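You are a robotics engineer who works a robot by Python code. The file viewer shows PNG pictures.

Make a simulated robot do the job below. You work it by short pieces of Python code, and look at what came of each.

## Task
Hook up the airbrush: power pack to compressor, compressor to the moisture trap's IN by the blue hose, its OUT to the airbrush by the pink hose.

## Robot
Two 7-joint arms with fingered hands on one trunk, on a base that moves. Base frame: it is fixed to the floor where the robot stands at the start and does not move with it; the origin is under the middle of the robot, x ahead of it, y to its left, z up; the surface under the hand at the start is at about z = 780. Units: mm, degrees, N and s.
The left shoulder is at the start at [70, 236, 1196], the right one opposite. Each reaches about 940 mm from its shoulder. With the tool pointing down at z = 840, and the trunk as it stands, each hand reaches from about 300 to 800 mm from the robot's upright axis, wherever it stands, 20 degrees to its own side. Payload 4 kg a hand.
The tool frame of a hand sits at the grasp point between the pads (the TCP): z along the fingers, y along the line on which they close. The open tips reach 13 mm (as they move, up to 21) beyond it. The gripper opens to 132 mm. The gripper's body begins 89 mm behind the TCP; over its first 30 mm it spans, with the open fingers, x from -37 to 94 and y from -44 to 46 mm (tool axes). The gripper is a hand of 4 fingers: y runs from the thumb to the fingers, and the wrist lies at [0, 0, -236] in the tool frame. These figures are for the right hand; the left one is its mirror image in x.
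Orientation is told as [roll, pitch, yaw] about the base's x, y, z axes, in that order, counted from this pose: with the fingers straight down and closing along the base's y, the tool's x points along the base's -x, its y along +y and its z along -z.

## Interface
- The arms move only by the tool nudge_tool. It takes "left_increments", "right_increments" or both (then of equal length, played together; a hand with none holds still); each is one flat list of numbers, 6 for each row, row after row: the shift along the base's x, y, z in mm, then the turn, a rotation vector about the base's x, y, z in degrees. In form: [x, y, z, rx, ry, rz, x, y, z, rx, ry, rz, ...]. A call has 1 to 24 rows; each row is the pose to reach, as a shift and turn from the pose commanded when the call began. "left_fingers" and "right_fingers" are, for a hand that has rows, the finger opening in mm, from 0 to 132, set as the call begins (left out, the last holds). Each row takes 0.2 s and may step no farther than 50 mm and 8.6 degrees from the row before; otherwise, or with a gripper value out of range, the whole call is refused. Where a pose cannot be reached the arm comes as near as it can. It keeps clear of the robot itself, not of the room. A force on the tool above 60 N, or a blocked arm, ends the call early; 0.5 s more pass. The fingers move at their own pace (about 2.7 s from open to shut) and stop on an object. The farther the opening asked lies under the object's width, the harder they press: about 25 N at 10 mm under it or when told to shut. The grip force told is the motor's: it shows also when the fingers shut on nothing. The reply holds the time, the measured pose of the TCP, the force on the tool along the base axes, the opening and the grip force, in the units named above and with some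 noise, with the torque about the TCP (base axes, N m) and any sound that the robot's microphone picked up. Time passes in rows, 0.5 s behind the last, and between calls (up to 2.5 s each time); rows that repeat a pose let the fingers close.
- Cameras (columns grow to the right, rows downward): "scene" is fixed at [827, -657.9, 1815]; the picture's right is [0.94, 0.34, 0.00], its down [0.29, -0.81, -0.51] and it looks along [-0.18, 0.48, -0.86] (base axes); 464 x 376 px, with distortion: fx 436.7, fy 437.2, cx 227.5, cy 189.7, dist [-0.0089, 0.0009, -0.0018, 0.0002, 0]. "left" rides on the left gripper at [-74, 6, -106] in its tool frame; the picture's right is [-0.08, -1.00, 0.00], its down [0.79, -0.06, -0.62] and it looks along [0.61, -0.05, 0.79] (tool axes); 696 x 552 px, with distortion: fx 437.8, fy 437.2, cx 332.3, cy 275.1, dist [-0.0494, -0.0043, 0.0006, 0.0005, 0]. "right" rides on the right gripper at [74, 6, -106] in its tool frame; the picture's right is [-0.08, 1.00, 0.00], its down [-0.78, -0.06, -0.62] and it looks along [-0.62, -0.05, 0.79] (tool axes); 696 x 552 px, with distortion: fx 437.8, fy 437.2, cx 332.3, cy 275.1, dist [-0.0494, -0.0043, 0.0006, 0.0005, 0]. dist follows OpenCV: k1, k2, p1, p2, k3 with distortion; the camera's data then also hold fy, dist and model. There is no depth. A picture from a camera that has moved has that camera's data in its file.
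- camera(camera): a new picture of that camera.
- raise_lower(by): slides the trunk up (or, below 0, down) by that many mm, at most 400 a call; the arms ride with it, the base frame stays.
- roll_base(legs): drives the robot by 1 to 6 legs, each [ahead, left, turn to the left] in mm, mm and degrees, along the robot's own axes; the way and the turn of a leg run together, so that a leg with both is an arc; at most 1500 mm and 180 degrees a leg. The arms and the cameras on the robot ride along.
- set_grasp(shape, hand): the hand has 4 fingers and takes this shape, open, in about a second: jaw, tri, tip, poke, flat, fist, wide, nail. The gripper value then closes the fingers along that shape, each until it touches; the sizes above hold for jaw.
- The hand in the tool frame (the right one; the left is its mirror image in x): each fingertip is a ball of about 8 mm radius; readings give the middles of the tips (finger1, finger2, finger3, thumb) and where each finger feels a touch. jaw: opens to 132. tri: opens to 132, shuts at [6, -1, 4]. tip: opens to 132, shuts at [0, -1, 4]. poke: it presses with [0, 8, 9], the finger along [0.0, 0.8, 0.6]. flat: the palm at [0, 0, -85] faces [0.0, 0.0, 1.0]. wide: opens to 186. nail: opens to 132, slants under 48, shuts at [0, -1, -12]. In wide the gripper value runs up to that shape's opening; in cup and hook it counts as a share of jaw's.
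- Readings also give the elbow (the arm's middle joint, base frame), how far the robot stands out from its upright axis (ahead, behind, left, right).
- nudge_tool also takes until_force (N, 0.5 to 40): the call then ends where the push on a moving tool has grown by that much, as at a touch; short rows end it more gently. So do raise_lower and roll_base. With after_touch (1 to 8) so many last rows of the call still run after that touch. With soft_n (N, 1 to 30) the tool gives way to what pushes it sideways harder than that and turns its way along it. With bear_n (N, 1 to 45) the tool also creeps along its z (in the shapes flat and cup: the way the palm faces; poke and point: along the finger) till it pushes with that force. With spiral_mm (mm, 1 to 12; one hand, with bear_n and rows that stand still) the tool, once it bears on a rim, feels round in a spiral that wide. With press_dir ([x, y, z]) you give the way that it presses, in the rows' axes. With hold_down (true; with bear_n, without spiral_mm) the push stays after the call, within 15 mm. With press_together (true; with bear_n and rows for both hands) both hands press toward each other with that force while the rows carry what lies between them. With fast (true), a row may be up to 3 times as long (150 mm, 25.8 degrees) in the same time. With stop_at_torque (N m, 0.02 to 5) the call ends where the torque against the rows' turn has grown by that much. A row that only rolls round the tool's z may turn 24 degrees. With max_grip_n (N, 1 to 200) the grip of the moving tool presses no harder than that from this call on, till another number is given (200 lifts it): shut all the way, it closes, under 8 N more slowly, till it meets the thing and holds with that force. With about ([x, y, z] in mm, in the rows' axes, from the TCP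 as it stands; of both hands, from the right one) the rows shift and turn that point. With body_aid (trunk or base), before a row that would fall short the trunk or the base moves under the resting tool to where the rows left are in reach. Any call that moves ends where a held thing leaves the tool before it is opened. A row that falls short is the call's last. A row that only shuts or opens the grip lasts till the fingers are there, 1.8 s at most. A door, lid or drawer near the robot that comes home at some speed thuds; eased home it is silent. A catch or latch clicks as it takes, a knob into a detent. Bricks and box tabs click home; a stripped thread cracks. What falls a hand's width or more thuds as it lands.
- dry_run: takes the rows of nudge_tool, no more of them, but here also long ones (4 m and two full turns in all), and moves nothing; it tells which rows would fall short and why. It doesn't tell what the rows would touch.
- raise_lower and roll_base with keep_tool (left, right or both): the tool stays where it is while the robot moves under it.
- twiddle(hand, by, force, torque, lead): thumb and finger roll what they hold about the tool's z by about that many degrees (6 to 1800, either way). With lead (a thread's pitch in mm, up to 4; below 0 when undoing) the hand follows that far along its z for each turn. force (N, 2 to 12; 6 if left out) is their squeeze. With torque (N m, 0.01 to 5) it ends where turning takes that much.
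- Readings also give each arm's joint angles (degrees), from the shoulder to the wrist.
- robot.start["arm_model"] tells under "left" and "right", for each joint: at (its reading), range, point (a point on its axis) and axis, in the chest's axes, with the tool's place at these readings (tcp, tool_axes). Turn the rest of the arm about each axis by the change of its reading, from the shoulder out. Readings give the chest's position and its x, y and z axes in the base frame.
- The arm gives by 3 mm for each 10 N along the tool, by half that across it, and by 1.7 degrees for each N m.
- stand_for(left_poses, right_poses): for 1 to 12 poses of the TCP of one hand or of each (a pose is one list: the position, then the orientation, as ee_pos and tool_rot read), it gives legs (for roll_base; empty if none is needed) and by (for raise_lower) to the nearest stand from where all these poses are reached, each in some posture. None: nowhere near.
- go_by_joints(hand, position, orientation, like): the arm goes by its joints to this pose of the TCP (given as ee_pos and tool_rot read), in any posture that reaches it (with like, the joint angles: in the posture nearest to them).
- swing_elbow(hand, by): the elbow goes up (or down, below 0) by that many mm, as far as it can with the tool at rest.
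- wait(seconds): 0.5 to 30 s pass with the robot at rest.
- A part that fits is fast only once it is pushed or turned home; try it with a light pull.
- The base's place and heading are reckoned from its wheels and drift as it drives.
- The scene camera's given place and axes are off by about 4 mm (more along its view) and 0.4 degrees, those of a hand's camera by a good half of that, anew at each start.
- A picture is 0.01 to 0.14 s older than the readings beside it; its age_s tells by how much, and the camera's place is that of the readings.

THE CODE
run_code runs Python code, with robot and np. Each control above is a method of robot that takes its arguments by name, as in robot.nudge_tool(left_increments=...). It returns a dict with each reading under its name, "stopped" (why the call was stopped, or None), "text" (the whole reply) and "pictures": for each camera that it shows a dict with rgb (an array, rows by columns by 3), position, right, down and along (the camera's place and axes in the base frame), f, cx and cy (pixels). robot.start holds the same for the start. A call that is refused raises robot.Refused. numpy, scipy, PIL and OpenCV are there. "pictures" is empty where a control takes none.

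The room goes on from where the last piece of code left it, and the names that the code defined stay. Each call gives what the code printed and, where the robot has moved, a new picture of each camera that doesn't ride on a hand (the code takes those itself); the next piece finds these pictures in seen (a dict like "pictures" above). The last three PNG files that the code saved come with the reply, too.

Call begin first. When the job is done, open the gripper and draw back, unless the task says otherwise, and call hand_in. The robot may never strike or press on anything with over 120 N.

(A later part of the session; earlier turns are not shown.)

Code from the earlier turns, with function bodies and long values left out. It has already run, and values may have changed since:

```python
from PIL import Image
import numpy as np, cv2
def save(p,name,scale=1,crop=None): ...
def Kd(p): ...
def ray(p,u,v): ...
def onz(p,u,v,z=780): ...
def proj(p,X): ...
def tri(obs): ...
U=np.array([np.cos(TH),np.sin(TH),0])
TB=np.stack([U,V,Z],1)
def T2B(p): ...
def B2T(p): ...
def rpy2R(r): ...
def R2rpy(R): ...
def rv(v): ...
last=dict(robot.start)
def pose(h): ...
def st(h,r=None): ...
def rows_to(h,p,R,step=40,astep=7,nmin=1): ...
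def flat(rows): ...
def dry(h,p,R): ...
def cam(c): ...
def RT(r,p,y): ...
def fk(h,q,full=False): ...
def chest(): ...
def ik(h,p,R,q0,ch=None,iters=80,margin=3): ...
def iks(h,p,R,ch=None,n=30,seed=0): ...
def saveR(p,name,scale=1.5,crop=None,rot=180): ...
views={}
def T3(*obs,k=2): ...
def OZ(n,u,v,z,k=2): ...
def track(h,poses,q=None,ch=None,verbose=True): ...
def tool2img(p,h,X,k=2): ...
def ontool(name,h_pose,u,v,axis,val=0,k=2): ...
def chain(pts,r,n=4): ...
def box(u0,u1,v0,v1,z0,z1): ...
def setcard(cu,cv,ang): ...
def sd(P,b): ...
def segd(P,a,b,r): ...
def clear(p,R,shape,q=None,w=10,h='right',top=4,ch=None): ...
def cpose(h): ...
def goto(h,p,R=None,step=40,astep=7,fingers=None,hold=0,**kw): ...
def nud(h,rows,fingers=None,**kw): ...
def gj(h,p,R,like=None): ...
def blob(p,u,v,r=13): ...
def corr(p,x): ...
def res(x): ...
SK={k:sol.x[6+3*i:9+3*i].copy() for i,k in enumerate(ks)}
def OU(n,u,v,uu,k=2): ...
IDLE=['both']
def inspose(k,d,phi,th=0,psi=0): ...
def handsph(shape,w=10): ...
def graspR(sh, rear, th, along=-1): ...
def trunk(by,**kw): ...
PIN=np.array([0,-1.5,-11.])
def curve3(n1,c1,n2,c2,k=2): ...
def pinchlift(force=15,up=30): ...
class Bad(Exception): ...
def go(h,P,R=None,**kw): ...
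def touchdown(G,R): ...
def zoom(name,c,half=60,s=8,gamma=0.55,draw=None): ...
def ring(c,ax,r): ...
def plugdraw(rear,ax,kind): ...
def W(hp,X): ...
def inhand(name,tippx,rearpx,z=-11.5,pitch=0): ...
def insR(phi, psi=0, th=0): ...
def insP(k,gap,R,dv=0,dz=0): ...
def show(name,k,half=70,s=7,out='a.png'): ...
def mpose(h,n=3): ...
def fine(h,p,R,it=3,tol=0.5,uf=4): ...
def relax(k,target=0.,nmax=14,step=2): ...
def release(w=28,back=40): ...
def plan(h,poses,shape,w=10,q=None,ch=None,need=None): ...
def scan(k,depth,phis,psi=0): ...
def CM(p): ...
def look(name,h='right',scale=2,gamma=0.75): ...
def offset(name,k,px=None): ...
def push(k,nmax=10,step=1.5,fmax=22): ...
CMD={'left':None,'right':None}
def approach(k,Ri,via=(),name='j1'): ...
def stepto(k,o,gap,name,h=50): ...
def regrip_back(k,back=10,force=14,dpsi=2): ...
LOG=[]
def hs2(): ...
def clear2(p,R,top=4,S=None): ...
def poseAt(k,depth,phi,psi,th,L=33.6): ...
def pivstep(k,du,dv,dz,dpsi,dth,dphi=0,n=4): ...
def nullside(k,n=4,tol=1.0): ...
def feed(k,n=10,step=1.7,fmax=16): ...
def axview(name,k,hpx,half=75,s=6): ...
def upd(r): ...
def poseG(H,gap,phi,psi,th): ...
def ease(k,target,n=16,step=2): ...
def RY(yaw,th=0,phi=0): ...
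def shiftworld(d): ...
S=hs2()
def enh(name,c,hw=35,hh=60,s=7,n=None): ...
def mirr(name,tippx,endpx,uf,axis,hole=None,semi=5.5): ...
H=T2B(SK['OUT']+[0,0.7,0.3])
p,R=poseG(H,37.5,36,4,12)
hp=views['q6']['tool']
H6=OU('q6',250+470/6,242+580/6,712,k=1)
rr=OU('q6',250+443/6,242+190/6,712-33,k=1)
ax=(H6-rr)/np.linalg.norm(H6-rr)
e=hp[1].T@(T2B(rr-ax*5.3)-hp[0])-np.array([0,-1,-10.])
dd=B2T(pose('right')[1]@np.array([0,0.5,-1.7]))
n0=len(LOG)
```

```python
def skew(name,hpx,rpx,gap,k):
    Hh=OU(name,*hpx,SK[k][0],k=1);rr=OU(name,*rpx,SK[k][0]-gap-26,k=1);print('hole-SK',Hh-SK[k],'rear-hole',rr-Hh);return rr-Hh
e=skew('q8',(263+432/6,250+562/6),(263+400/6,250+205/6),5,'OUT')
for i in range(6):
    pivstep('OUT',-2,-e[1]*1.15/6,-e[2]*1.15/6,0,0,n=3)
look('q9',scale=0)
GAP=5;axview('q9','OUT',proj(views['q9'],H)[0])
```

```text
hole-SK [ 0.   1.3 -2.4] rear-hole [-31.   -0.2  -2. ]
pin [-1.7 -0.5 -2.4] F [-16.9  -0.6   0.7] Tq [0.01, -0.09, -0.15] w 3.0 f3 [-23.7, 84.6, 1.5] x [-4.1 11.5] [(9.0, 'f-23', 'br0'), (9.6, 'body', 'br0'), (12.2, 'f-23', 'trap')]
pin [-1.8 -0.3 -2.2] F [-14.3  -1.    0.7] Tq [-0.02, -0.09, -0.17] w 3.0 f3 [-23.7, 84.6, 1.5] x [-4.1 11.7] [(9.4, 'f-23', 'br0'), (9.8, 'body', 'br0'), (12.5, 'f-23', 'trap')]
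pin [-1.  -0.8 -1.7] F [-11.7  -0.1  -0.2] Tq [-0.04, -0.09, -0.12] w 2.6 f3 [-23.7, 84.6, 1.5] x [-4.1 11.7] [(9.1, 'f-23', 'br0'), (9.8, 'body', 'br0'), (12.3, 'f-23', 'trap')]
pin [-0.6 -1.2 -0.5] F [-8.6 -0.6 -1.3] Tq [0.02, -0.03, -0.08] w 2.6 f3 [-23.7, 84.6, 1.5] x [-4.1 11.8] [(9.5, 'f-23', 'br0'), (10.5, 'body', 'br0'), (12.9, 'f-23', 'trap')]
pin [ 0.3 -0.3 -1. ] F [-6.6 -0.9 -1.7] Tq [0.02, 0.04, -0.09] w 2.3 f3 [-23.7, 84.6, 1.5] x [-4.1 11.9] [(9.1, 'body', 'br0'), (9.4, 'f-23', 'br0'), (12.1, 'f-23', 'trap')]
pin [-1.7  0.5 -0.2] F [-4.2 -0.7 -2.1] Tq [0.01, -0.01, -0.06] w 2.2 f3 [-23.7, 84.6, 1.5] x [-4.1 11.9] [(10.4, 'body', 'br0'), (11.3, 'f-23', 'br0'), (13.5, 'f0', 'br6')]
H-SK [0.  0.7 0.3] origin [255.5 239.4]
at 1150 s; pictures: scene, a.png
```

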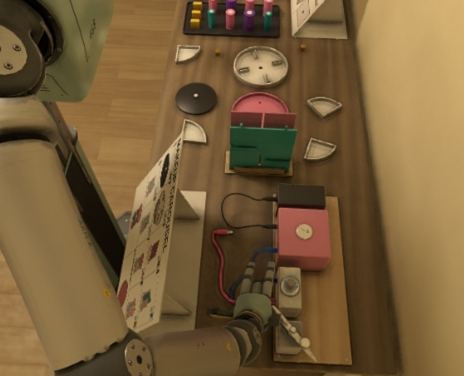

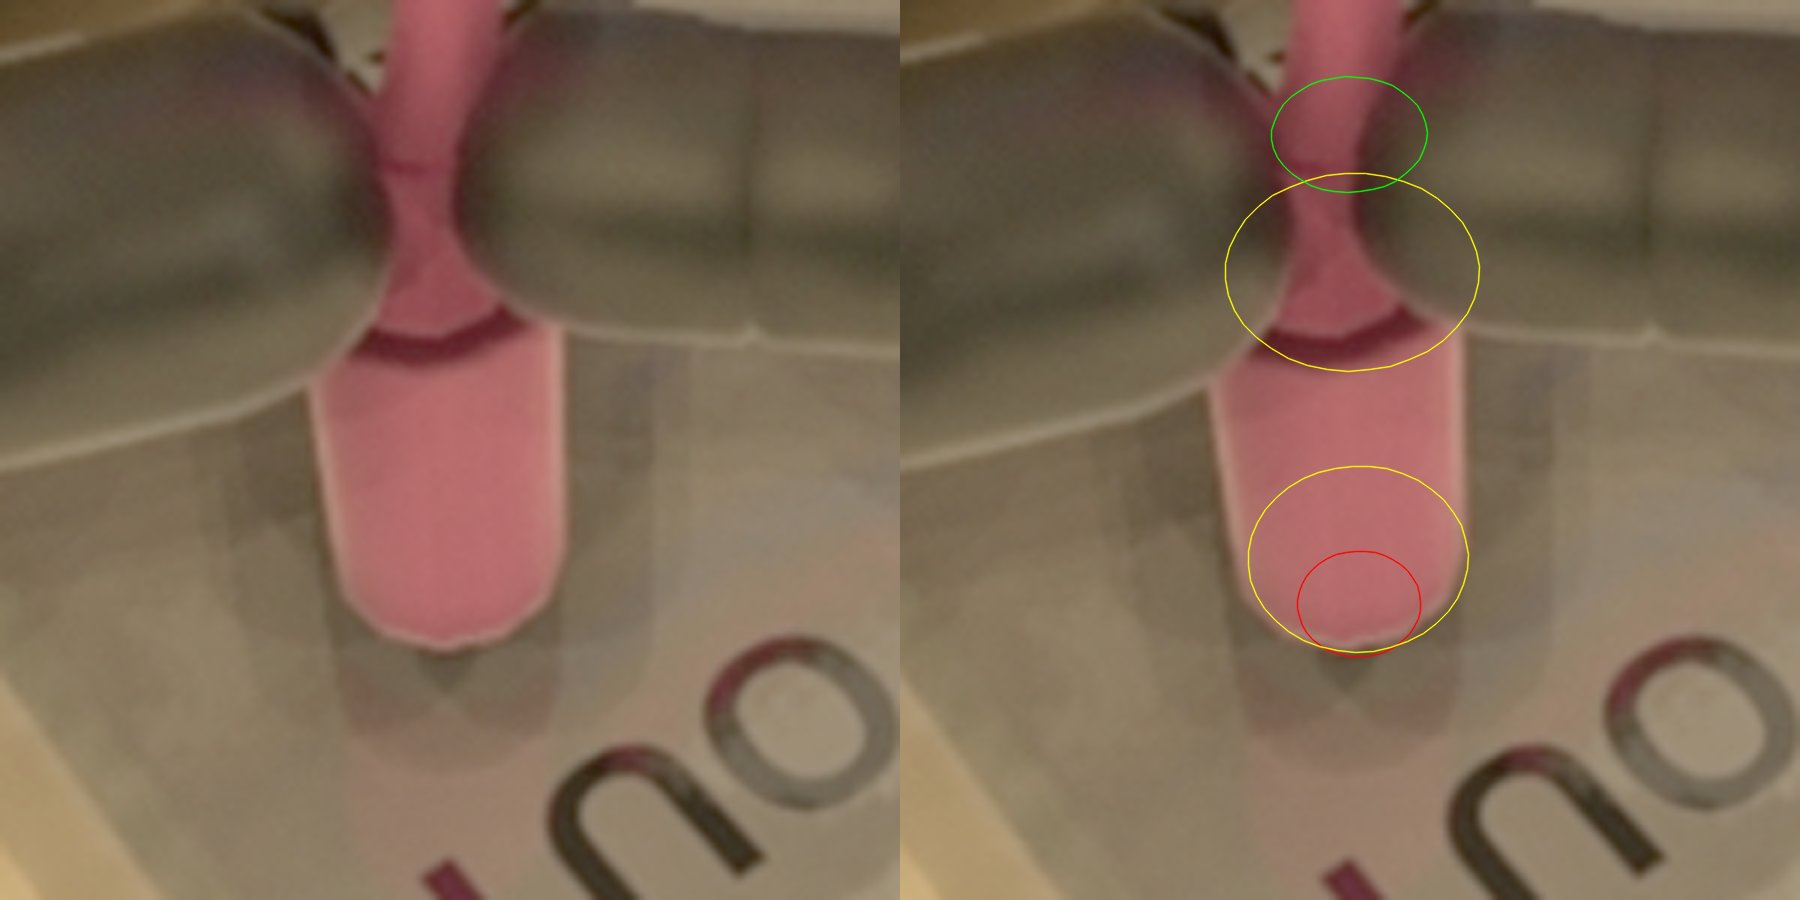

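```python
def feed2(k,n,step=1.7,fmax=22,dv=0.1,dz=0.15):
    n0=len(LOG)
    for i in range(n):
        pivstep(k,step,dv,dz,0,0,n=3)
        if len(LOG)>n0 or B2T(last['right_mean force'])[0]<-fmax:break
feed2('OUT',14)
look('q10',scale=0)
GAP=0;axview('q10','OUT',proj(views['q10'],H)[0])
```

```text
pin [-1.7  0.4  0.1] F [-5.3 -0.8 -2.1] Tq [-0.02, -0.02, -0.11] w 2.2 f3 [-23.7, 84.6, 1.5] x [-4.1 11.8] [(10.6, 'body', 'br0'), (11.3, 'f-23', 'br0'), (13.8, 'f0', 'br6')]
pin [-1.6  0.6  0.1] F [-6.8 -0.5 -2.1] Tq [0.02, 0.03, -0.11] w 2.2 f3 [-23.7, 84.6, 1.5] x [-4.1 11.8] [(10.4, 'body', 'br0'), (11.4, 'f-23', 'br0'), (13.7, 'f0', 'br6')]
pin [-1.4  0.4 -0.2] F [-9.5 -1.  -1.3] Tq [0.05, -0.06, -0.12] w 2.2 f3 [-23.7, 84.6, 1.5] x [-4.1 11.7] [(10.1, 'body', 'br0'), (10.9, 'f-23', 'br0'), (13.6, 'f0', 'br6')]
pin [-1.1  0.5 -0.5] F [-11.1  -1.1  -1.1] Tq [0.02, -0.03, -0.13] w 2.3 f3 [-23.7, 84.6, 1.5] x [-4.1 11.7] [(9.7, 'body', 'br0'), (10.7, 'f-23', 'br0'), (13.3, 'f0', 'br6')]
HEARD snap 1154.3
pin [ 2.6 -0.3 -0.1] F [-9.1 -1.2 -1.1] Tq [0.0, -0.02, -0.08] w 2.3 f3 [-23.7, 84.6, 1.5] x [-4.1 11.7] [(8.0, 'body', 'br0'), (9.0, 'f-23', 'br0'), (11.3, 'f-23', 'trap')]
H-SK [0.  0.7 0.3] origin [258.6 232.1]
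at 1155 s; pictures: scene, a.png
```

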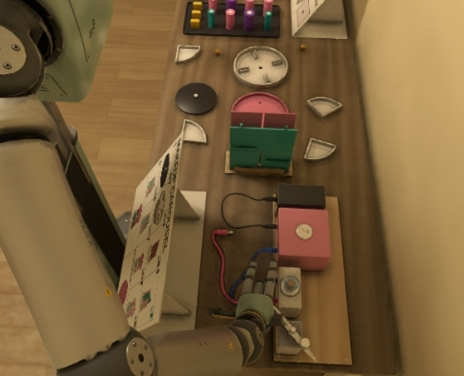

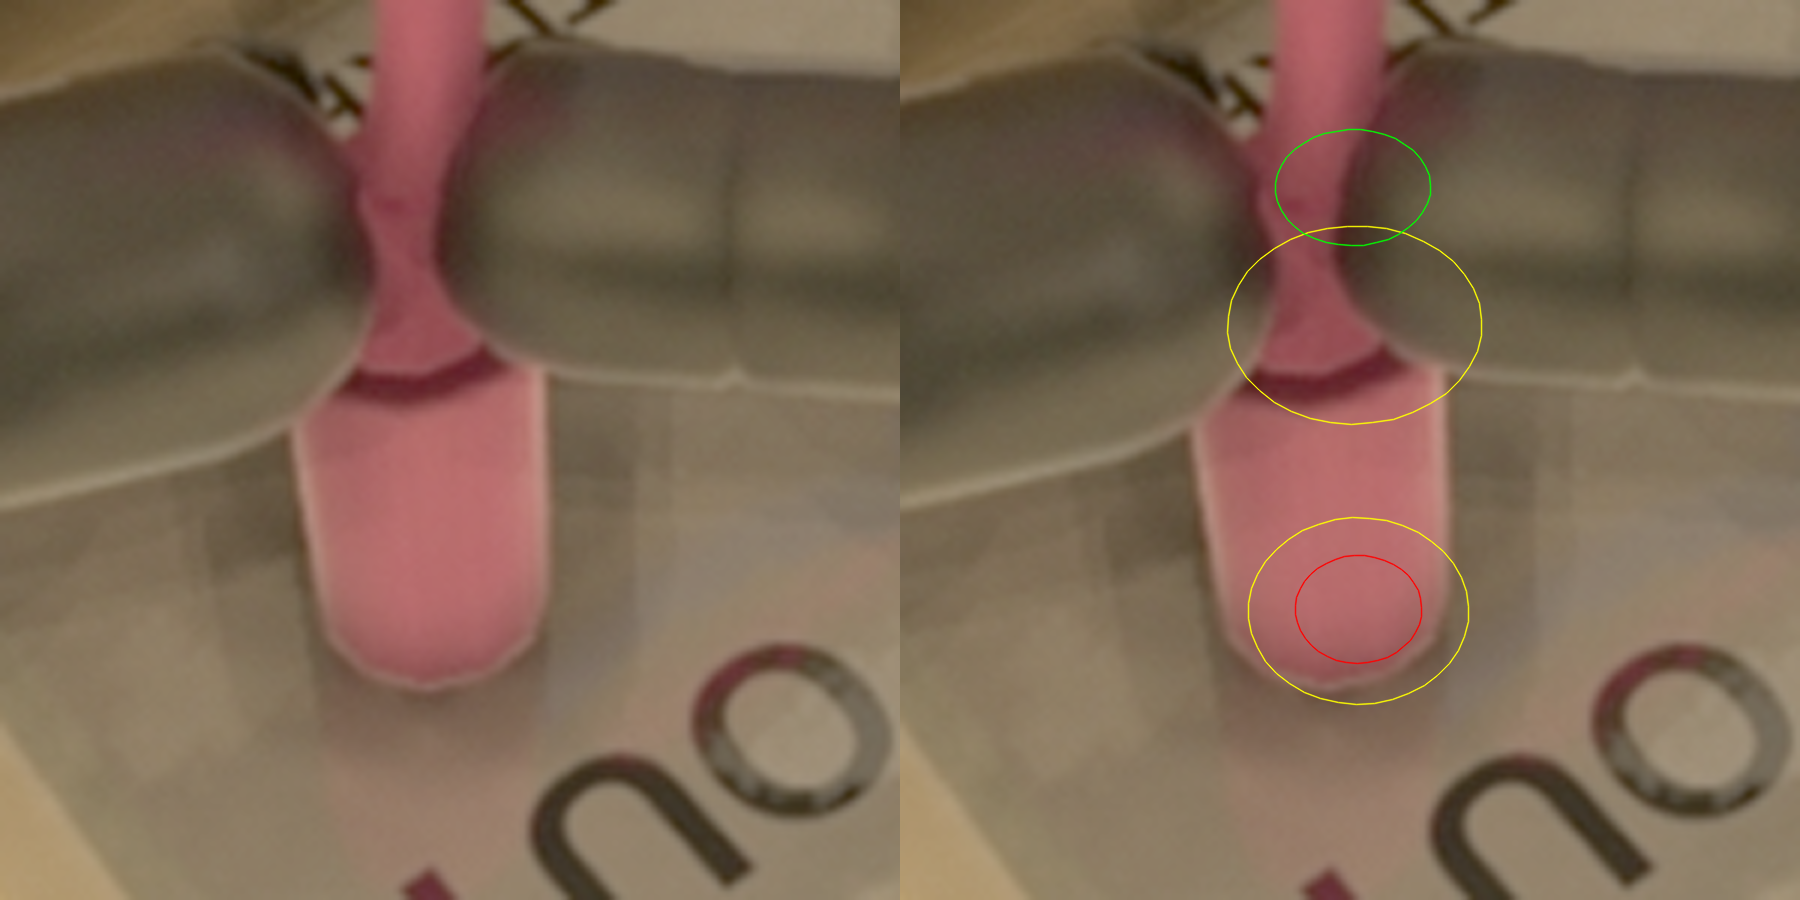

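```python
feed2('OUT',4,1.7,14,0,0)
ease('OUT',1.5)
feed('OUT',3,1.5,0.5)
def hs3(w=22):
    S=hs2();e=(w-8)/2
    S['th']=np.array(chain([[0,-14-e,-13],[0,-32-e,-15]],9.5,4)+chain([[0,-32-e,-15],[0,-54-e*.6,-42],[0,-32,-78]],12.5,4),float)
    S['f0']=handsph('nail',w)['f0']
    for x in(-23,23):S['f%d'%x]=np.array(chain([[x,102,-12],[x,86,-22]],9,4)+chain([[x,86,-22],[x,63,-42],[x,30,-75]],12.5,4),float)
    return S
S3=hs3(20);p,R=pose('right')
path=[p,p-U*8-R[:,2]*6,p-U*18-R[:,2]*22,p-U*40-R[:,2]*45]
for a,b in zip(path,path[1:]):
    for t in (0,.5,1):print(clear2(a+(b-a)*t,R,S=S3,top=3))
```

```text
pin [ 3.1 -0.5 -0.1] F [-9.7 -0.7 -1.3] Tq [-0.01, -0.05, -0.11] w 2.3 f3 [-23.7, 84.6, 1.5] x [-4.1 11.7] [(7.8, 'body', 'br0'), (8.7, 'f-23', 'br0'), (11.0, 'f-23', 'trap')]
pin [ 4.1 -1.2 -0.5] F [-12.1  -0.8  -0.5] Tq [0.01, -0.08, -0.16] w 2.5 f3 [-23.7, 84.6, 1.5] x [-4.2 11.6] [(7.3, 'body', 'br0'), (7.6, 'f-23', 'br0'), (9.9, 'f-23', 'trap')]
pin [ 4.3 -1.1 -0.4] F [-14.5  -1.1  -0.2] Tq [0.04, -0.05, -0.17] w 2.5 f3 [-23.7, 84.6, 1.5] x [-4.1 11.6] [(7.1, 'body', 'br0'), (7.8, 'f-23', 'br0'), (9.8, 'f-23', 'trap')]
pin [ 3.8 -0.4 -0.8] F [-12.4  -1.   -1.6] Tq [-0.01, -0.05, -0.2] w 2.4 f3 [-23.7, 84.6, 1.5] x [-4.1 11.6] [(6.8, 'body', 'br0'), (8.1, 'f-23', 'br0'), (9.8, 'f-23', 'trap')]
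pin [ 3.7 -0.5 -0.9] F [-10.    0.1  -1.3] Tq [0.01, -0.06, -0.09] w 2.3 f3 [-23.7, 84.6, 1.5] x [-4.1 11.6] [(6.9, 'body', 'br0'), (7.9, 'f-23', 'br0'), (9.9, 'f-23', 'trap')]
pin [ 3.5 -0.3 -1.3] F [-7.5 -0.9  0.9] Tq [-0.0, -0.04, -0.12] w 2.4 f3 [-23.7, 84.6, 1.5] x [-4.  11.9] [(6.9, 'body', 'br0'), (8.0, 'f-23', 'br0'), (10.0, 'f-23', 'trap')]
pin [ 3.4 -0.5 -0.9] F [-5.4  0.3 -1.4] Tq [0.02, 0.03, -0.1] w 2.1 f3 [-23.7, 84.6, 1.5] x [-4.  11.8] [(7.2, 'body', 'br0'), (8.1, 'f-23', 'br0'), (10.3, 'f-23', 'trap')]
pin [ 3.3 -0.4 -1. ] F [-3.  -0.6 -0.1] Tq [-0.03, 0.02, -0.07] w 2.1 f3 [-23.7, 84.6, 1.5] x [-4. 12.] [(7.3, 'body', 'br0'), (8.3, 'f-23', 'br0'), (10.4, 'f-23', 'trap')]
pin [ 3.2 -0.3 -0.9] F [-2.4 -1.1 -0.7] Tq [0.03, 0.05, -0.07] w 2.1 f3 [-23.7, 84.6, 1.5] x [-4. 12.] [(7.4, 'body', 'br0'), (8.4, 'f-23', 'br0'), (10.5, 'f-23', 'trap')]
pin [2.8 0.2 0.3] F [ 2.5 -0.9 -1.5] Tq [-0.01, 0.07, -0.07] w 1.8 f3 [-23.7, 84.6, 1.5] x [-4. 12.] [(8.1, 'body', 'br0'), (9.6, 'f-23', 'br0'), (11.9, 'f-23', 'trap')]
pin [ 2.7 -0.2 -0.1] F [ 2.2  0.1 -0.2] Tq [0.01, 0.07, -0.01] w 1.7 f3 [-23.7, 84.6, 1.5] x [-4. 12.] [(8.1, 'body', 'br0'), (9.1, 'f-23', 'br0'), (11.6, 'f-23', 'trap')]
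pin [ 1.8 -0.5 -1.1] F [-0.6 -0.5 -0.7] Tq [0.02, -0.01, -0.07] w 1.8 f3 [-23.7, 84.6, 1.5] x [-4.  11.9] [(8.2, 'body', 'br0'), (8.6, 'f-23', 'br0'), (11.1, 'f-23', 'trap')]
[(8.2, 'body', 'br0'), (8.6, 'f-23', 'br0'), (12.9, 'f0', 'br6')]
[(11.3, 'f-23', 'br0'), (13.4, 'body', 'br0'), (16.0, 'f0', 'br6')]
[(14.7, 'f-23', 'br0'), (18.6, 'body', 'br0'), (19.6, 'f0', 'br6')]
[(14.7, 'f-23', 'br0'), (18.6, 'body', 'br0'), (19.6, 'f0', 'br6')]
[(21.9, 'f-23', 'br0'), (28.8, 'body', 'br0'), (28.9, 'f0', 'br6')]
[(30.2, 'f-23', 'br0'), (38.5, 'f0', 'br6'), (39.1, 'body', 'br0')]
[(30.2, 'f-23', 'br0'), (38.5, 'f0', 'br6'), (39.1, 'body', 'br0')]
[(44.5, 'f-23', 'br0'), (48.1, 'f0', 'br0'), (48.6, 'th', 'table')]
[(56.3, 'f0', 'br0'), (57.4, 'th', 'br0'), (57.6, 'th', 'table')]
at 1166 s; pictures: scene
```

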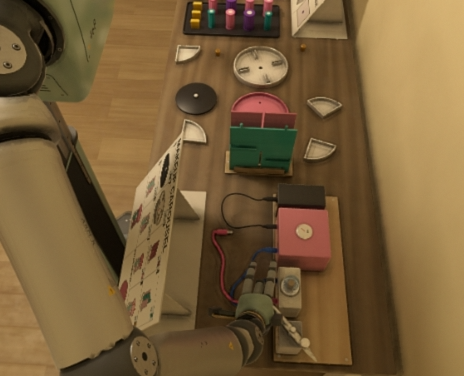

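```python
nud('right',[[0]*6]*5,21);upd(robot.wait(seconds=0.5));CMD['right']=None
p,R=cpose('right')
for t in (p-U*5-R[:,2]*8,p-U*14-R[:,2]*24,p-U*40-R[:,2]*50):go('right',B2T(t),R,step=5,until_force=3)
look('r1',scale=1.5)
IDLE[0]='open'
ps=[(T2B([620,-560,930]),RY(0,0,15)),(T2B([590,-430,930]),RY(0,-10,0))]
plan('right',ps,'nail',w=24,need=15)
for p_,R_ in ps:go('right',B2T(p_),R_,step=15,hold=1)
st('right');look('r2',scale=2)
```

```text
[ 620. -560.  930.] e0 [  74.   63. -118.  112.  -42.  -10.   41.] [(39, 'cam', 'card'), (75, 'th', 'brush'), (99, 'body', 'card')]
[ 590. -430.  930.] e0 [  74.   29. -114.  108.  -66.  -13.   77.] [(29, 'cam', 'card'), (86, 'body', 'card'), (91, 'f23', 'card')]
right T [ 590.2 -429.7  930.2] rpy [ 0.2  9.7 17.5] F_T [ 0.5  1.  -0.4] w 22.1 g 0.1 elb [ 621.8 -685.2 1363.3] q [  74.1   29.7 -114.1  108.9  -65.5  -13.7   77.2] stop None
at 1179 s; pictures: scene, r1.png, r2.png
```

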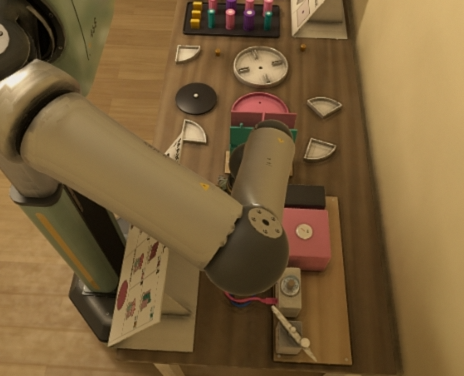

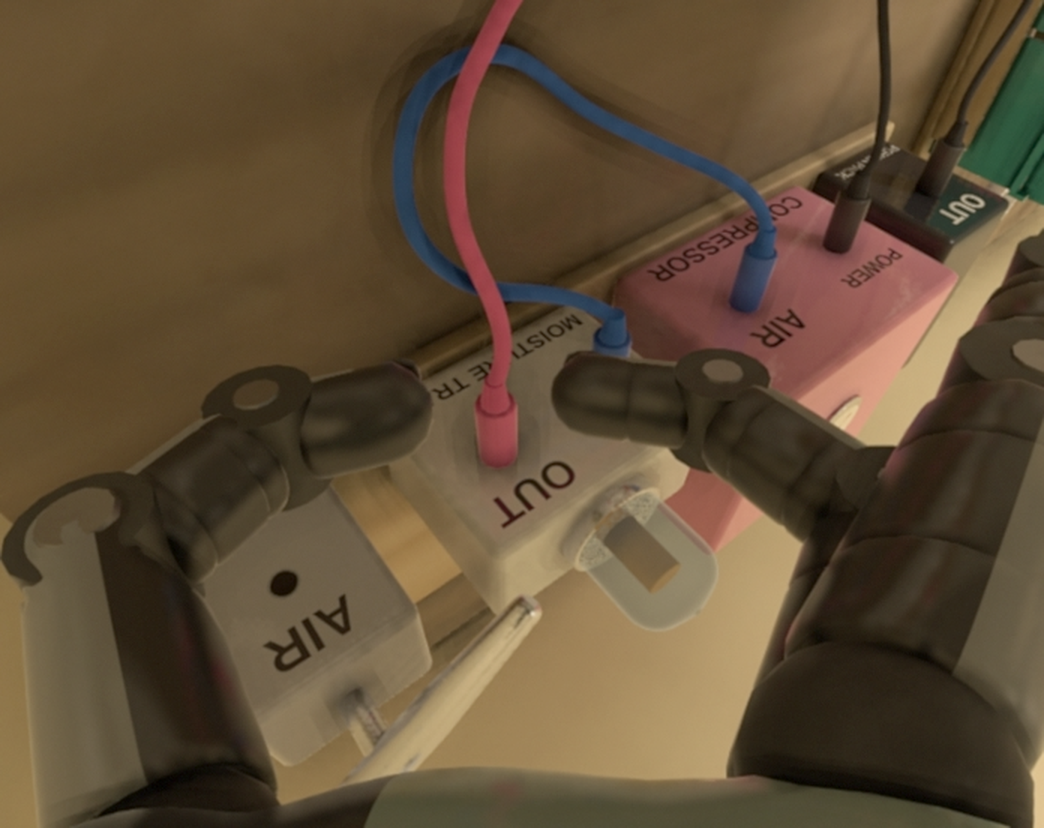

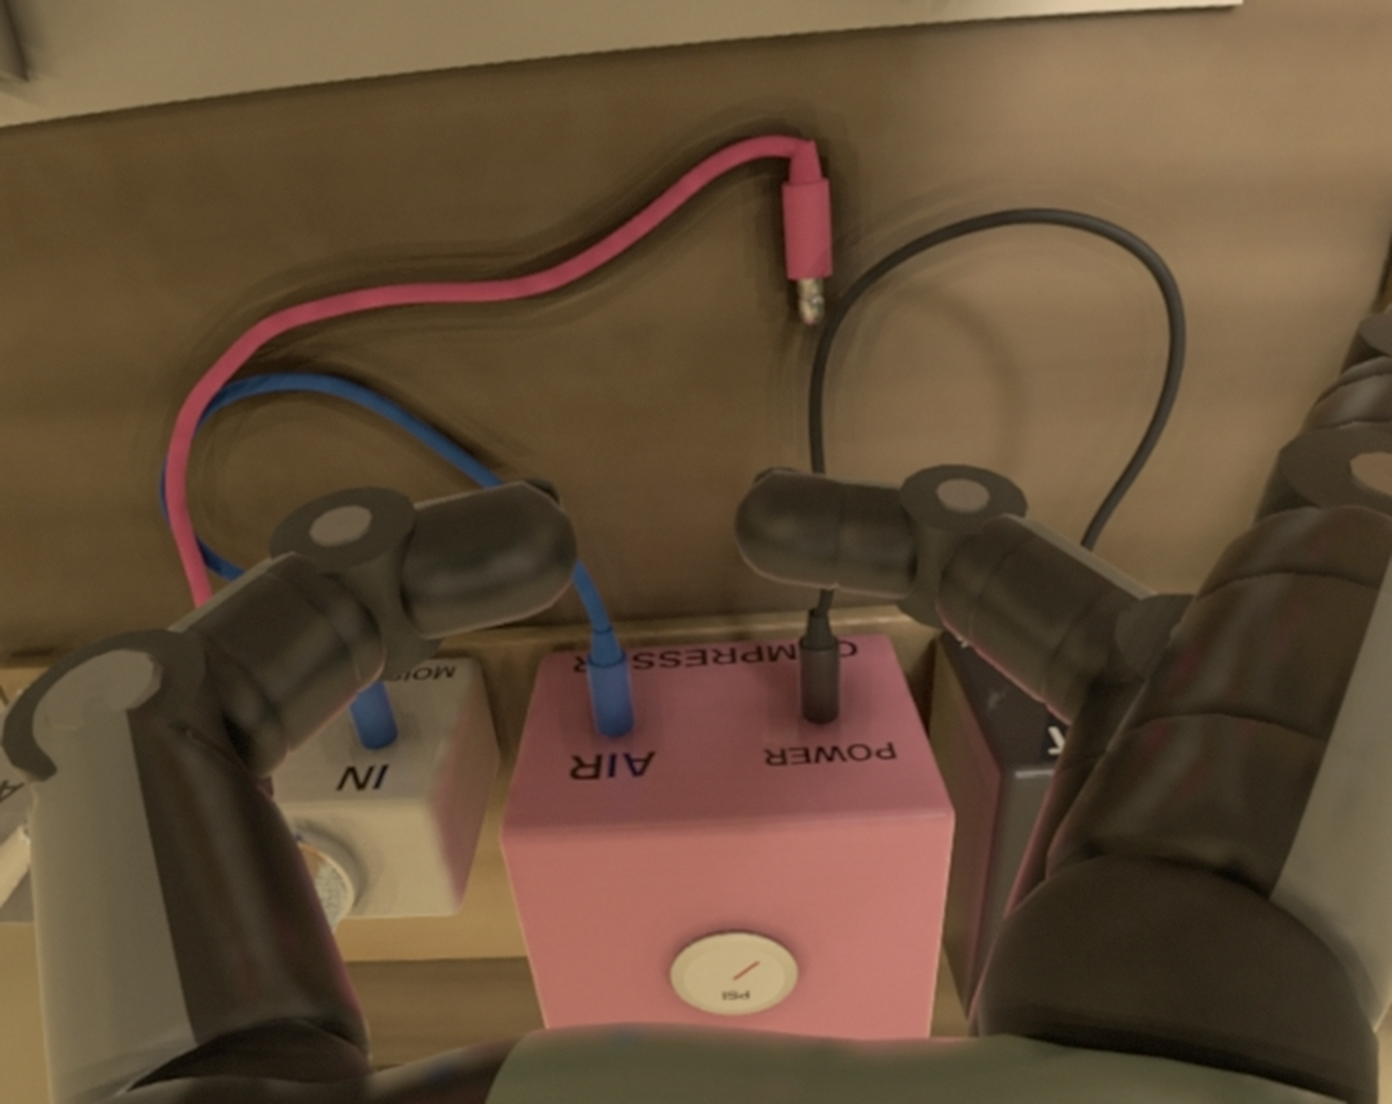

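```python
rear=OZ('r2',806,182,786.3);sh=OZ('r2',810,275,786.3);print(rear,sh,np.linalg.norm(sh-rear),OZ('r2',811,321,786.3))
PH=[OZ('r2',*p,783.5) for p in [(803,148),(770,146),(730,160),(690,185),(640,226),(590,262),(540,283),(480,292)]];print(np.array(PH))
# black loop: intersect with the scene view taken earlier (o2s)
def near_curve(n1,px,n2,poly):
    o,r=ray(views[n1],px[0]/2,px[1]/2);best=None
    poly=np.array(poly,float)/2
    for z in np.arange(783,845,1.):
        X=o+r*(z-o[2])/r[2];q=proj(views[n2],X-T2B([5.4,3.1,0]))[0]
        d=min(np.linalg.norm(q-(a+np.clip((q-a)@(b-a)/((b-a)@(b-a)),0,1)*(b-a))) for a,b in zip(poly,poly[1:]))
        if best is None or d<best[0]:best=(d,B2T(X))
    return best[1]
poly=[(530,399),(505,395),(480,388),(462,389),(448,400),(443,420),(447,441),(460,453),(485,457),(510,454),(530,453)]
BL=[near_curve('r2',p,'o2s',poly) for p in [(818,460),(816,390),(835,310),(880,265),(950,230),(1040,216),(1120,236),(1170,290),(1175,370),(1145,450),(1090,540)]];print(np.array(BL))
print('card',OZ('r2',1241,4,783),OZ('r2',0,127,783),OZ('r2',25,80,783))
_,d,yaw=graspR(sh,rear,0,-1);print(yaw)
```

```text
[ 558.4 -387.5  786.3] [ 584.2 -386.3  786.3] 25.854187966535655 [ 597.8 -386.   786.3]
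[[ 549.6 -387.9  783.5]
 [ 548.5 -397.1  783.5]
 [ 551.4 -408.4  783.5]
 [ 557.3 -420.   783.5]
 [ 567.5 -435.1  783.5]
 [ 576.6 -450.7  783.5]
 [ 581.6 -466.3  783.5]
 [ 582.9 -484.8  783.5]]
[[ 630.5 -387.9  817. ]
 [ 611.9 -387.6  810. ]
 [ 591.2 -381.4  803. ]
 [ 583.4 -365.   783. ]
 [ 565.1 -362.6  844. ]
 [ 563.2 -342.5  844. ]
 [ 568.5 -323.6  844. ]
 [ 581.4 -309.8  844. ]
 [ 603.9 -299.9  835. ]
 [ 621.6 -308.8  844. ]
 [ 646.7 -319.   844. ]]
card [ 519.2 -270.1  783. ] [ 523.9 -617.3  783. ] [ 512.8 -605.1  783. ]
2.522591866994901
at 1179 s; pictures: none, as the robot has not moved
```

```python
setcard(422+1.5,-482+2,-0.8)
R=RY(27,0,2);G=T2B(rear+d*4.0)-R@PIN+[0,0,2]
q=plan('right',[(G+[0,0,110],R),(G+[0,0,70],R),(G,R)],'nail',w=24,need=10)
go('right',B2T(G)+[15,-20,130],RY(15,-5,0),step=12)
go('right',B2T(G)+[0,0,75],R,step=10,hold=2,until_force=3);st('right');look('r3',scale=2)
```

```text
[ 561.5 -385.6  887.4] e0 [  70.   23. -121.  110.  -57.  -29.   56.] [(9, 'cam', 'card'), (51, 'body', 'card'), (60, 'f23', 'rib1')]
[ 561.5 -385.6  847.4] e0 [  66.   21. -122.  103.  -51.  -30.   50.] [(29, 'cam', 'card'), (45, 'f23', 'rib1'), (51, 'fore', 'card')]
[ 561.5 -385.6  777.4] e0 [  58.   18. -125.   90.  -43.  -28.   41.] [(21, 'f23', 'rib1'), (35, 'f0', 'rib1'), (47, 'fore', 'card')]
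Traceback (most recent call last):
  File "code179", line 3, in <module>
    q=plan('right',[(G+[0,0,110],R),(G+[0,0,70],R),(G,R)],'nail',w=24,need=10)
  File "code81", line 9, in plan
    if need is not None and worst<need:raise Bad('clearance %d'%worst)
                                       ^^^^^^^^^^^^^^^^^^^^^^^^^^^^^^^
Bad: clearance 9
at 1179 s; pictures: none, as the robot has not moved
```

```python
ps=[(T2B([600,-415,885]),RY(8,-4,0)),(T2B([570,-390,850]),R)]
plan('right',ps,'nail',w=24,need=20)
for p_,R_ in ps:go('right',B2T(p_),R_,step=8,astep=4,hold=1)
st('right');look('r3',scale=2)
```

```text
[ 600. -415.  885.] e0 [  70.   25. -118.  103.  -60.  -21.   67.] [(41, 'cam', 'card'), (81, 'th', 'brush'), (86, 'f0', 'brush')]
[ 570. -390.  850.] e0 [  67.   22. -123.  103.  -51.  -28.   50.] [(35, 'cam', 'card'), (50, 'f23', 'rib1'), (60, 'fore', 'card')]
right T [ 569.2 -389.7  850.8] rpy [ 2.2  0.2 44.4] F_T [-0.2 -0.4  0. ] w 22.1 g 0.0 elb [ 625.3 -639.7 1319.3] q [  67.9   21.1 -124.   103.8  -50.7  -28.    51. ] stop None
at 1183 s; pictures: scene, r3.png
```

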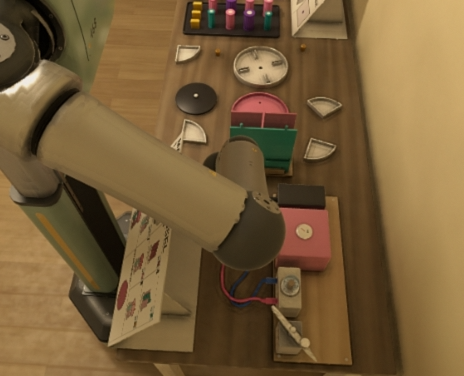

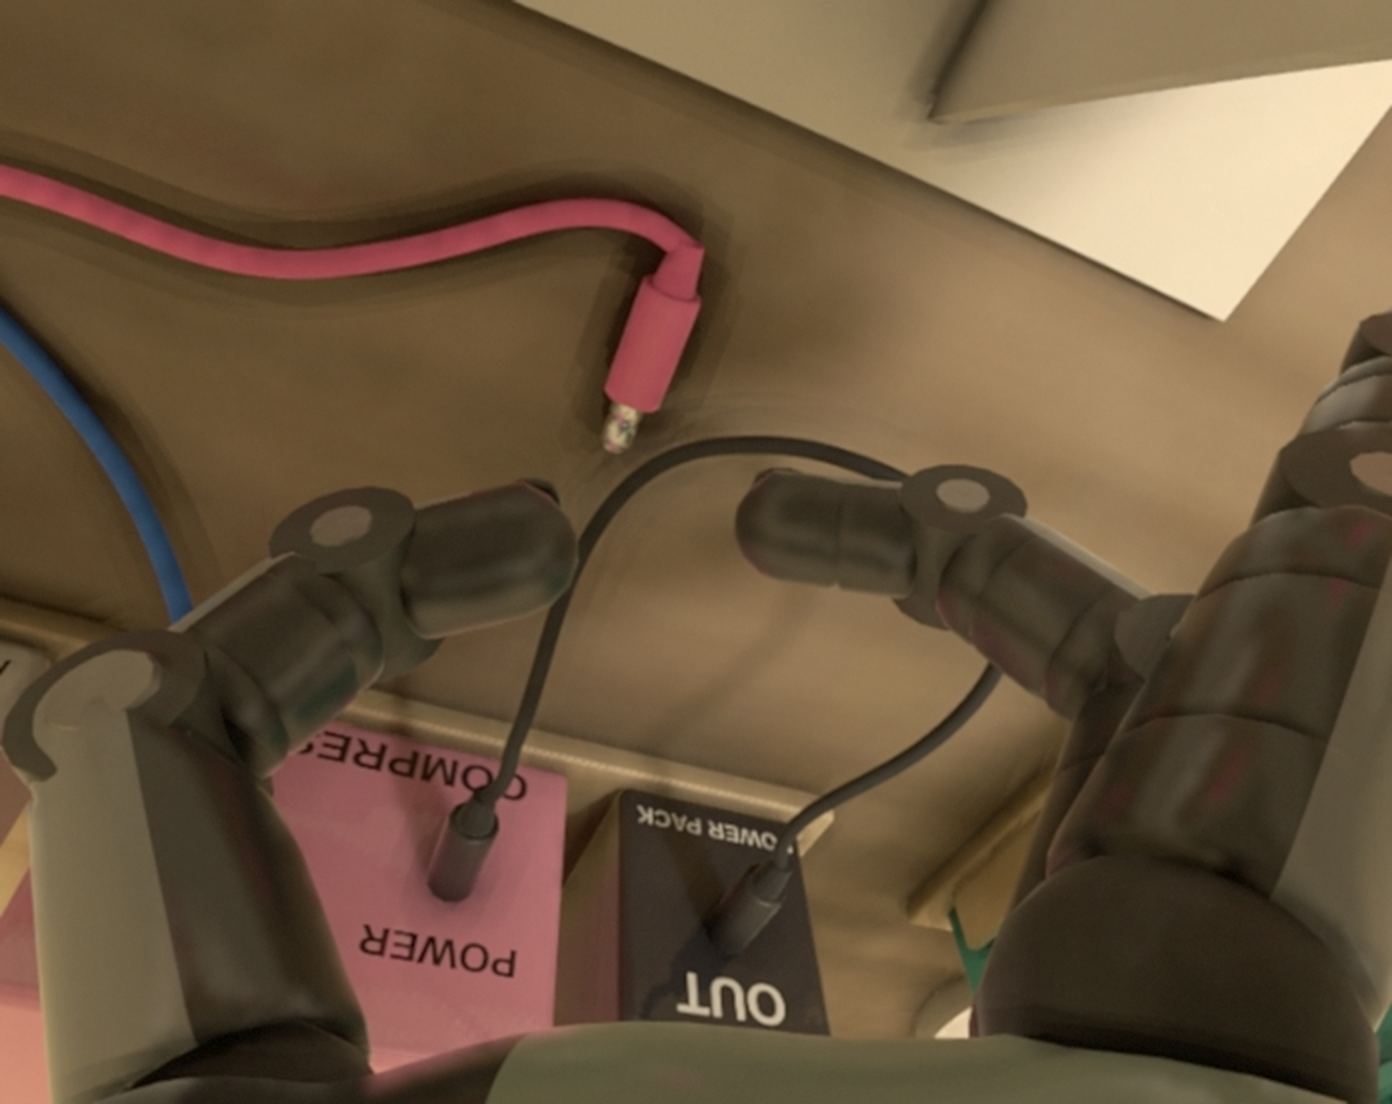

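```python
def near2(n1,px,n2,poly):
    o,r=ray(views[n1],px[0]/2,px[1]/2);best=None;poly=np.array(poly,float)/2
    for z in np.arange(783,845,1.):
        X=o+r*(z-o[2])/r[2];q=proj(views[n2],X)[0]
        d=min(np.linalg.norm(q-(a+np.clip((q-a)@(b-a)/((b-a)@(b-a)),0,1)*(b-a))) for a,b in zip(poly,poly[1:]))
        if best is None or d<best[0]:best=(d,B2T(X))
    return best[1]
poly=[(818,460),(816,390),(835,310),(880,265),(950,230),(1040,216),(1120,236),(1170,290),(1175,370),(1145,450),(1090,540)]
BL=np.array([near2('r3',p,'r2',poly) for p in [(600,520),(640,478),(690,451),(750,443),(820,450),(895,473),(990,680),(940,735)]]);print(BL)
rear=OZ('r3',675,288,786.3);sh=OZ('r3',632,399,786.3);print(rear,sh,np.linalg.norm(sh-rear))
PH=np.array([OZ('r3',*p,783.5) for p in [(685,250),(650,222),(600,211),(550,215),(480,234),(400,254),(310,264),(220,252)]]);print(PH)
print('rib',OZ('r3',933,118,783),'corner',OZ('r3',1225,321,783))
_,d,yaw=graspR(sh,rear,0,-1);print(yaw)
BLc=np.vstack([BL[:6],[[575,-315,815],[590,-297,820]],BL[6:]])
def curved(P,r,C,rc):
    return min((segd(P,a,b,rc)-r).min() for a,b in zip(C,C[1:]))
for yw in (10,15,20,25,30,35):
    R=RY(yw,0,2);G=T2B(rear+d*4.5)-R@PIN+[0,0,2];o=[]
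    for k,s in handsph('nail',24).items():
        if k in('th','f0','f-23'):
            P=(s[:,:3]@R.T+G)@TB;o.append((k,round(curved(P,s[:,3],PH,3),1),round(min(curved(P+[0,0,h],s[:,3],BLc,2) for h in range(0,50,5)),1)))
    print(yw,o)
```

```text
[[ 611.5 -384.6  796. ]
 [ 593.3 -381.9  803. ]
 [ 585.4 -373.5  799. ]
 [ 577.4 -363.4  802. ]
 [ 570.6 -351.4  808. ]
 [ 568.8 -335.1  810. ]
 [ 595.9 -300.9  833. ]
 [ 615.7 -300.1  832. ]]
[ 557.4 -388.4  786.3] [ 584.4 -387.3  786.3] 27.025787563423098
[[ 550.2 -389.1  783.5]
 [ 547.6 -397.8  783.5]
 [ 549.3 -407.8  783.5]
 [ 553.7 -416.7  783.5]
 [ 562.4 -428.6  783.5]
 [ 572.3 -442.5  783.5]
 [ 580.9 -459.2  783.5]
 [ 585.  -476.7  783.5]]
rib [ 509.  -355.4  783. ] corner [ 518.4 -271.1  783. ]
2.2898898518328963
10 [('th', np.float64(-2.7), np.float64(26.9)), ('f0', np.float64(12.1), np.float64(4.1)), ('f-23', np.float64(66.4), np.float64(-7.4))]
15 [('th', np.float64(-0.4), np.float64(25.4)), ('f0', np.float64(11.2), np.float64(7.0)), ('f-23', np.float64(65.7), np.float64(-2.5))]
20 [('th', np.float64(2.2), np.float64(23.8)), ('f0', np.float64(10.2), np.float64(9.9)), ('f-23', np.float64(65.0), np.float64(2.8))]
25 [('th', np.float64(5.1), np.float64(22.2)), ('f0', np.float64(9.3), np.float64(12.5)), ('f-23', np.float64(64.2), np.float64(7.7))]
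30 [('th', np.float64(8.2), np.float64(20.5)), ('f0', np.float64(8.3), np.float64(14.9)), ('f-23', np.float64(63.5), np.float64(12.7))]
35 [('th', np.float64(11.1), np.float64(18.8)), ('f0', np.float64(7.3), np.float64(16.8)), ('f-23', np.float64(62.7), np.float64(16.6))]
at 1183 s; pictures: none, as the robot has not moved
```

```python
R=RY(24,0,2);G=T2B(rear+d*4.5)-R@PIN+[0,0,2]
go('right',B2T(G)+[0,0,45],R,step=6,until_force=3,fingers=25)
go('right',B2T(G)+[0,0,14],R,step=4,hold=2,until_force=3);look('r4',scale=0)
rear4=OZ('r4',*(proj(views['r4'],T2B(rear))[0]*2+.5),786.3)
Image.fromarray(zoom('r4',(326,265),110,4,draw=[(ring(T2B(rear),T2B(d),6.25),(0,255,0))])).save('a.png');st('right')
```

```text
right T [ 561.7 -386.8  792.5] rpy [ 2.5  0.  41.7] F_T [-0.7 -0.4  0.5] w 24.8 g 0.0 elb [ 607.  -628.4 1280.7] q [  60.6   18.9 -125.4   93.7  -43.6  -28.7   46.1] stop None
at 1188 s; pictures: scene, a.png
```

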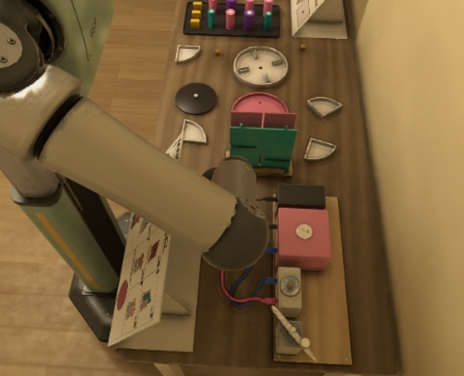

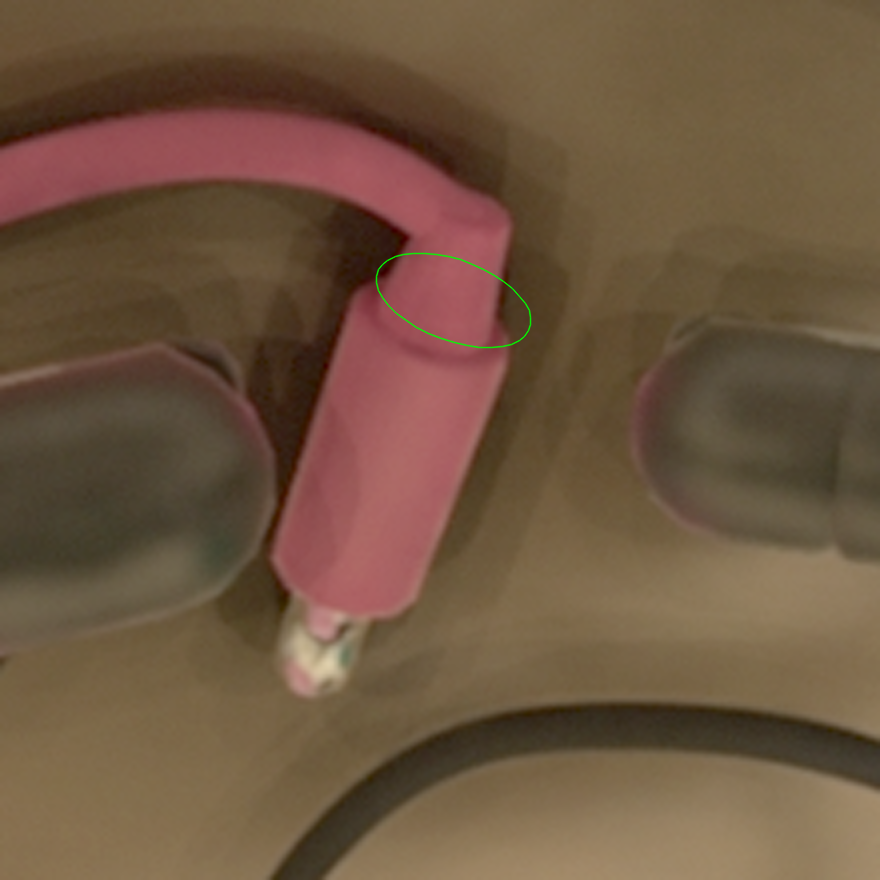

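```python
rear=OZ('r4',324.2,236.2,786.3,k=1);print(rear)
G=T2B(rear+d*6.5)-R@PIN+[0,0,2]
go('right',B2T(G)+[0,0,10],R,step=3,hold=2,until_force=3)
r=goto('right',G-[0,0,4],R,step=1.5,until_force=3,hold=2);st('right');print(last['right_touch'])
nud('right',[[0]*6]*5,12,max_grip_n=4);upd(robot.wait(seconds=0.5));st('right');print(last['right_touch'])
look('r5',scale=1.5)
```

```text
[ 560.3 -388.9  786.3]
STOP/short stopped in row 10 (right hand): the force on the tool changed by as much as was asked; the commanded pose now lies on the row's line, as far along as the tool got 4.4 0.4 []
right T [ 566.6 -388.9  777.2] rpy [ 2.2 -0.1 41.7] F_T [0.3 0.1 0. ] w 25.2 g 0.0 elb [ 600.2 -625.1 1269.1] q [  58.2   19.1 -123.8   90.4  -42.9  -28.4   42.8] stop stopped in row 10 (right hand): the force on the tool changed by as much as was asked; the commanded pose now lies on the row's line, as far along as the tool got
[None, None, None, [0.4, -23.0, -2.3]]
right T [ 566.3 -387.   777.8] rpy [ 2.5  0.  41.6] F_T [-0.2  0.7  1.4] w 10.3 g 0.6 elb [ 597.1 -625.9 1270.5] q [  58.3   19.1 -123.8   90.5  -43.   -28.4   42.9] stop None
[None, [2.2, 5.2, -10.3], None, [-1.7, -8.6, -10.8]]
at 1195 s; pictures: scene, r5.png
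```

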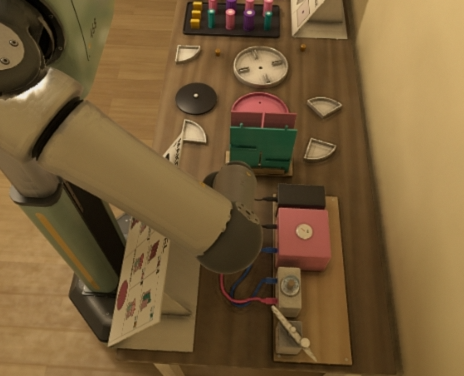

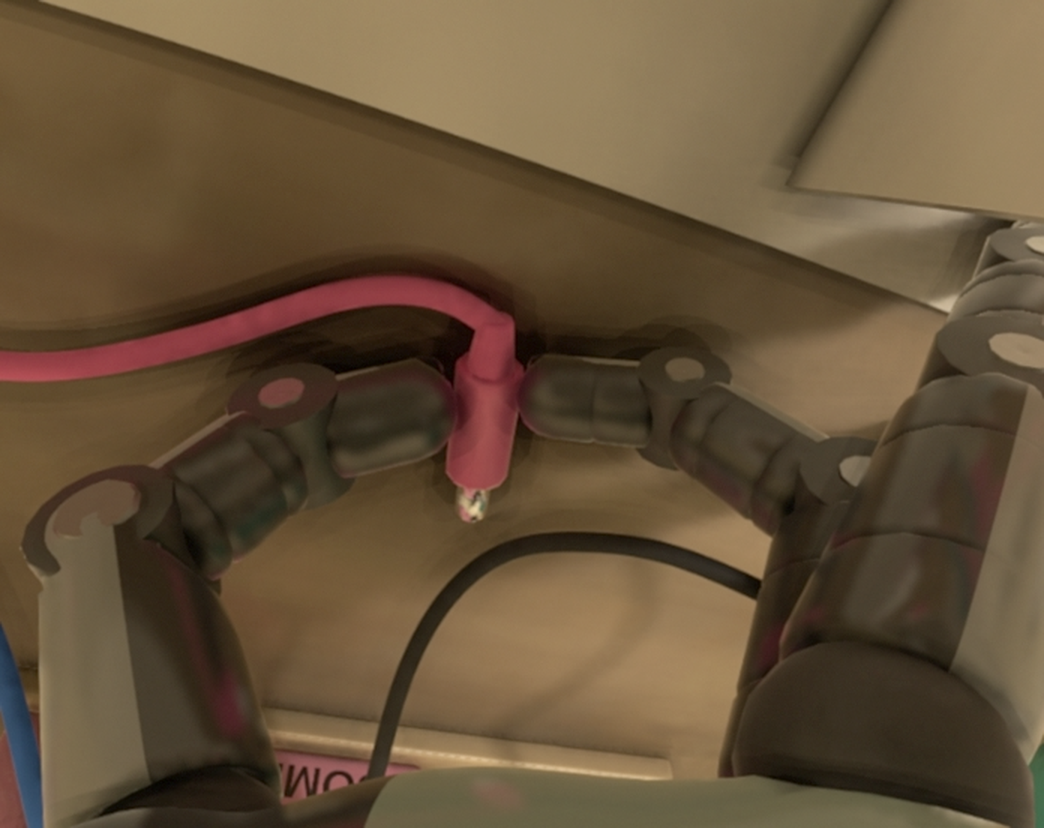

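```python
hp=views['r5']['tool'];rr=T2B(OZ('r5',489,367,786.3,k=1.5));ss=T2B(OZ('r5',475,471,786.3,k=1.5));rt=hp[1].T@(rr-hp[0]);stt=hp[1].T@(ss-hp[0]);print(rt,stt)
nud('right',[[0,0,1,0,0,0]]*4,18)
ax=(stt-rt)/np.linalg.norm(stt-rt);pp=rt+ax*4.8;dd=hp[1]@np.array([pp[0],pp[1]+1.5,0]);dd[2]=0;print(pp)
nud('right',[list(dd/2)+[0,0,0]]+[list(dd)+[0,0,0]]*2)
r=nud('right',[[0,0,-i,0,0,0] for i in (1,2,3,4,4)],until_force=3);st('right')
look('r6',scale=0);hp=views['r6']['tool'];Image.fromarray(zoom('r6',(326,280),80,5)).save('a.png');print(last['right_touch'],last['right_mean force'])
```

```text
[ 8.9  0.2 -8.3] [-16.8  -4.9  -8.5]
[ 4.2 -0.8 -8.4]
right T [ 562.7 -388.3  777.6] rpy [ 2.2  0.  41.7] F_T [0.5 0.3 0.8] w 17.4 g 0.0 elb [ 594.7 -628.8 1270.8] q [  58.    19.3 -123.8   90.9  -42.9  -29.    42.9] stop stopped in row 5 (right hand): the force on the tool changed by as much as was asked; the commanded pose now lies on the row's line, as far along as the tool got
[None, None, None, [0.0, -18.6, -2.4]] [0.06, -0.16, 0.71]
at 1199 s; pictures: scene, a.png
```

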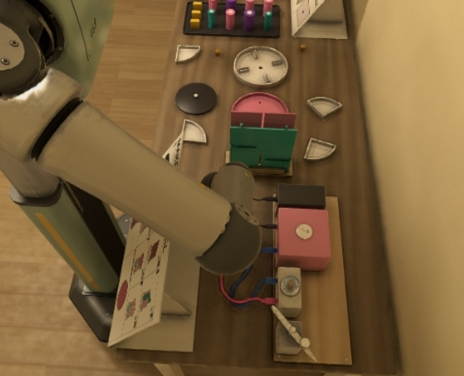

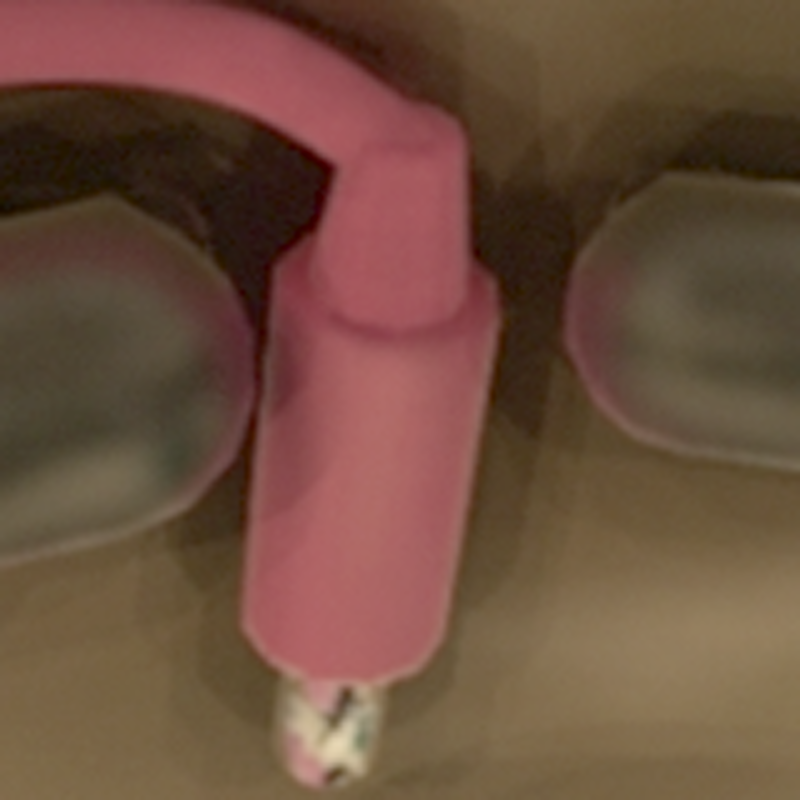

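```python
cpose('right');nud('right',[[0,0,-1,0,0,0]]*3)
sd_=T2B([-6,-13,0])
rows=[[0,0,-0.5,0,0,0]]*5+[list(sd_*a+[0,0,z])+[0,0,0] for a,z in((0.4,4),(0.9,8),(1,14),(1,22),(1,32))]
r=nud('right',rows,0,max_grip_n=25);upd(robot.wait(seconds=1));st('right');print(last['right_fingertips'],last['right_touch'])
look('s1',scale=2)
```

```text
right T [ 557.8 -401.3  810.1] rpy [ 2.4 -0.1 41.8] F_T [-0.2 -0.4 -0.1] w 7.4 g 25.1 elb [ 601.2 -651.7 1290.1] q [  60.9   23.3 -122.8   98.6  -46.2  -30.9   45.5] stop None
[[23.0, 79.6, 3.2], [0.0, 10.4, -11.8], [-22.5, 78.0, 4.2], [-0.4, -13.9, -14.1]] [None, [-0.8, 5.7, -12.0], None, [-1.5, -7.4, -13.4]]
at 1205 s; pictures: scene, s1.png
```

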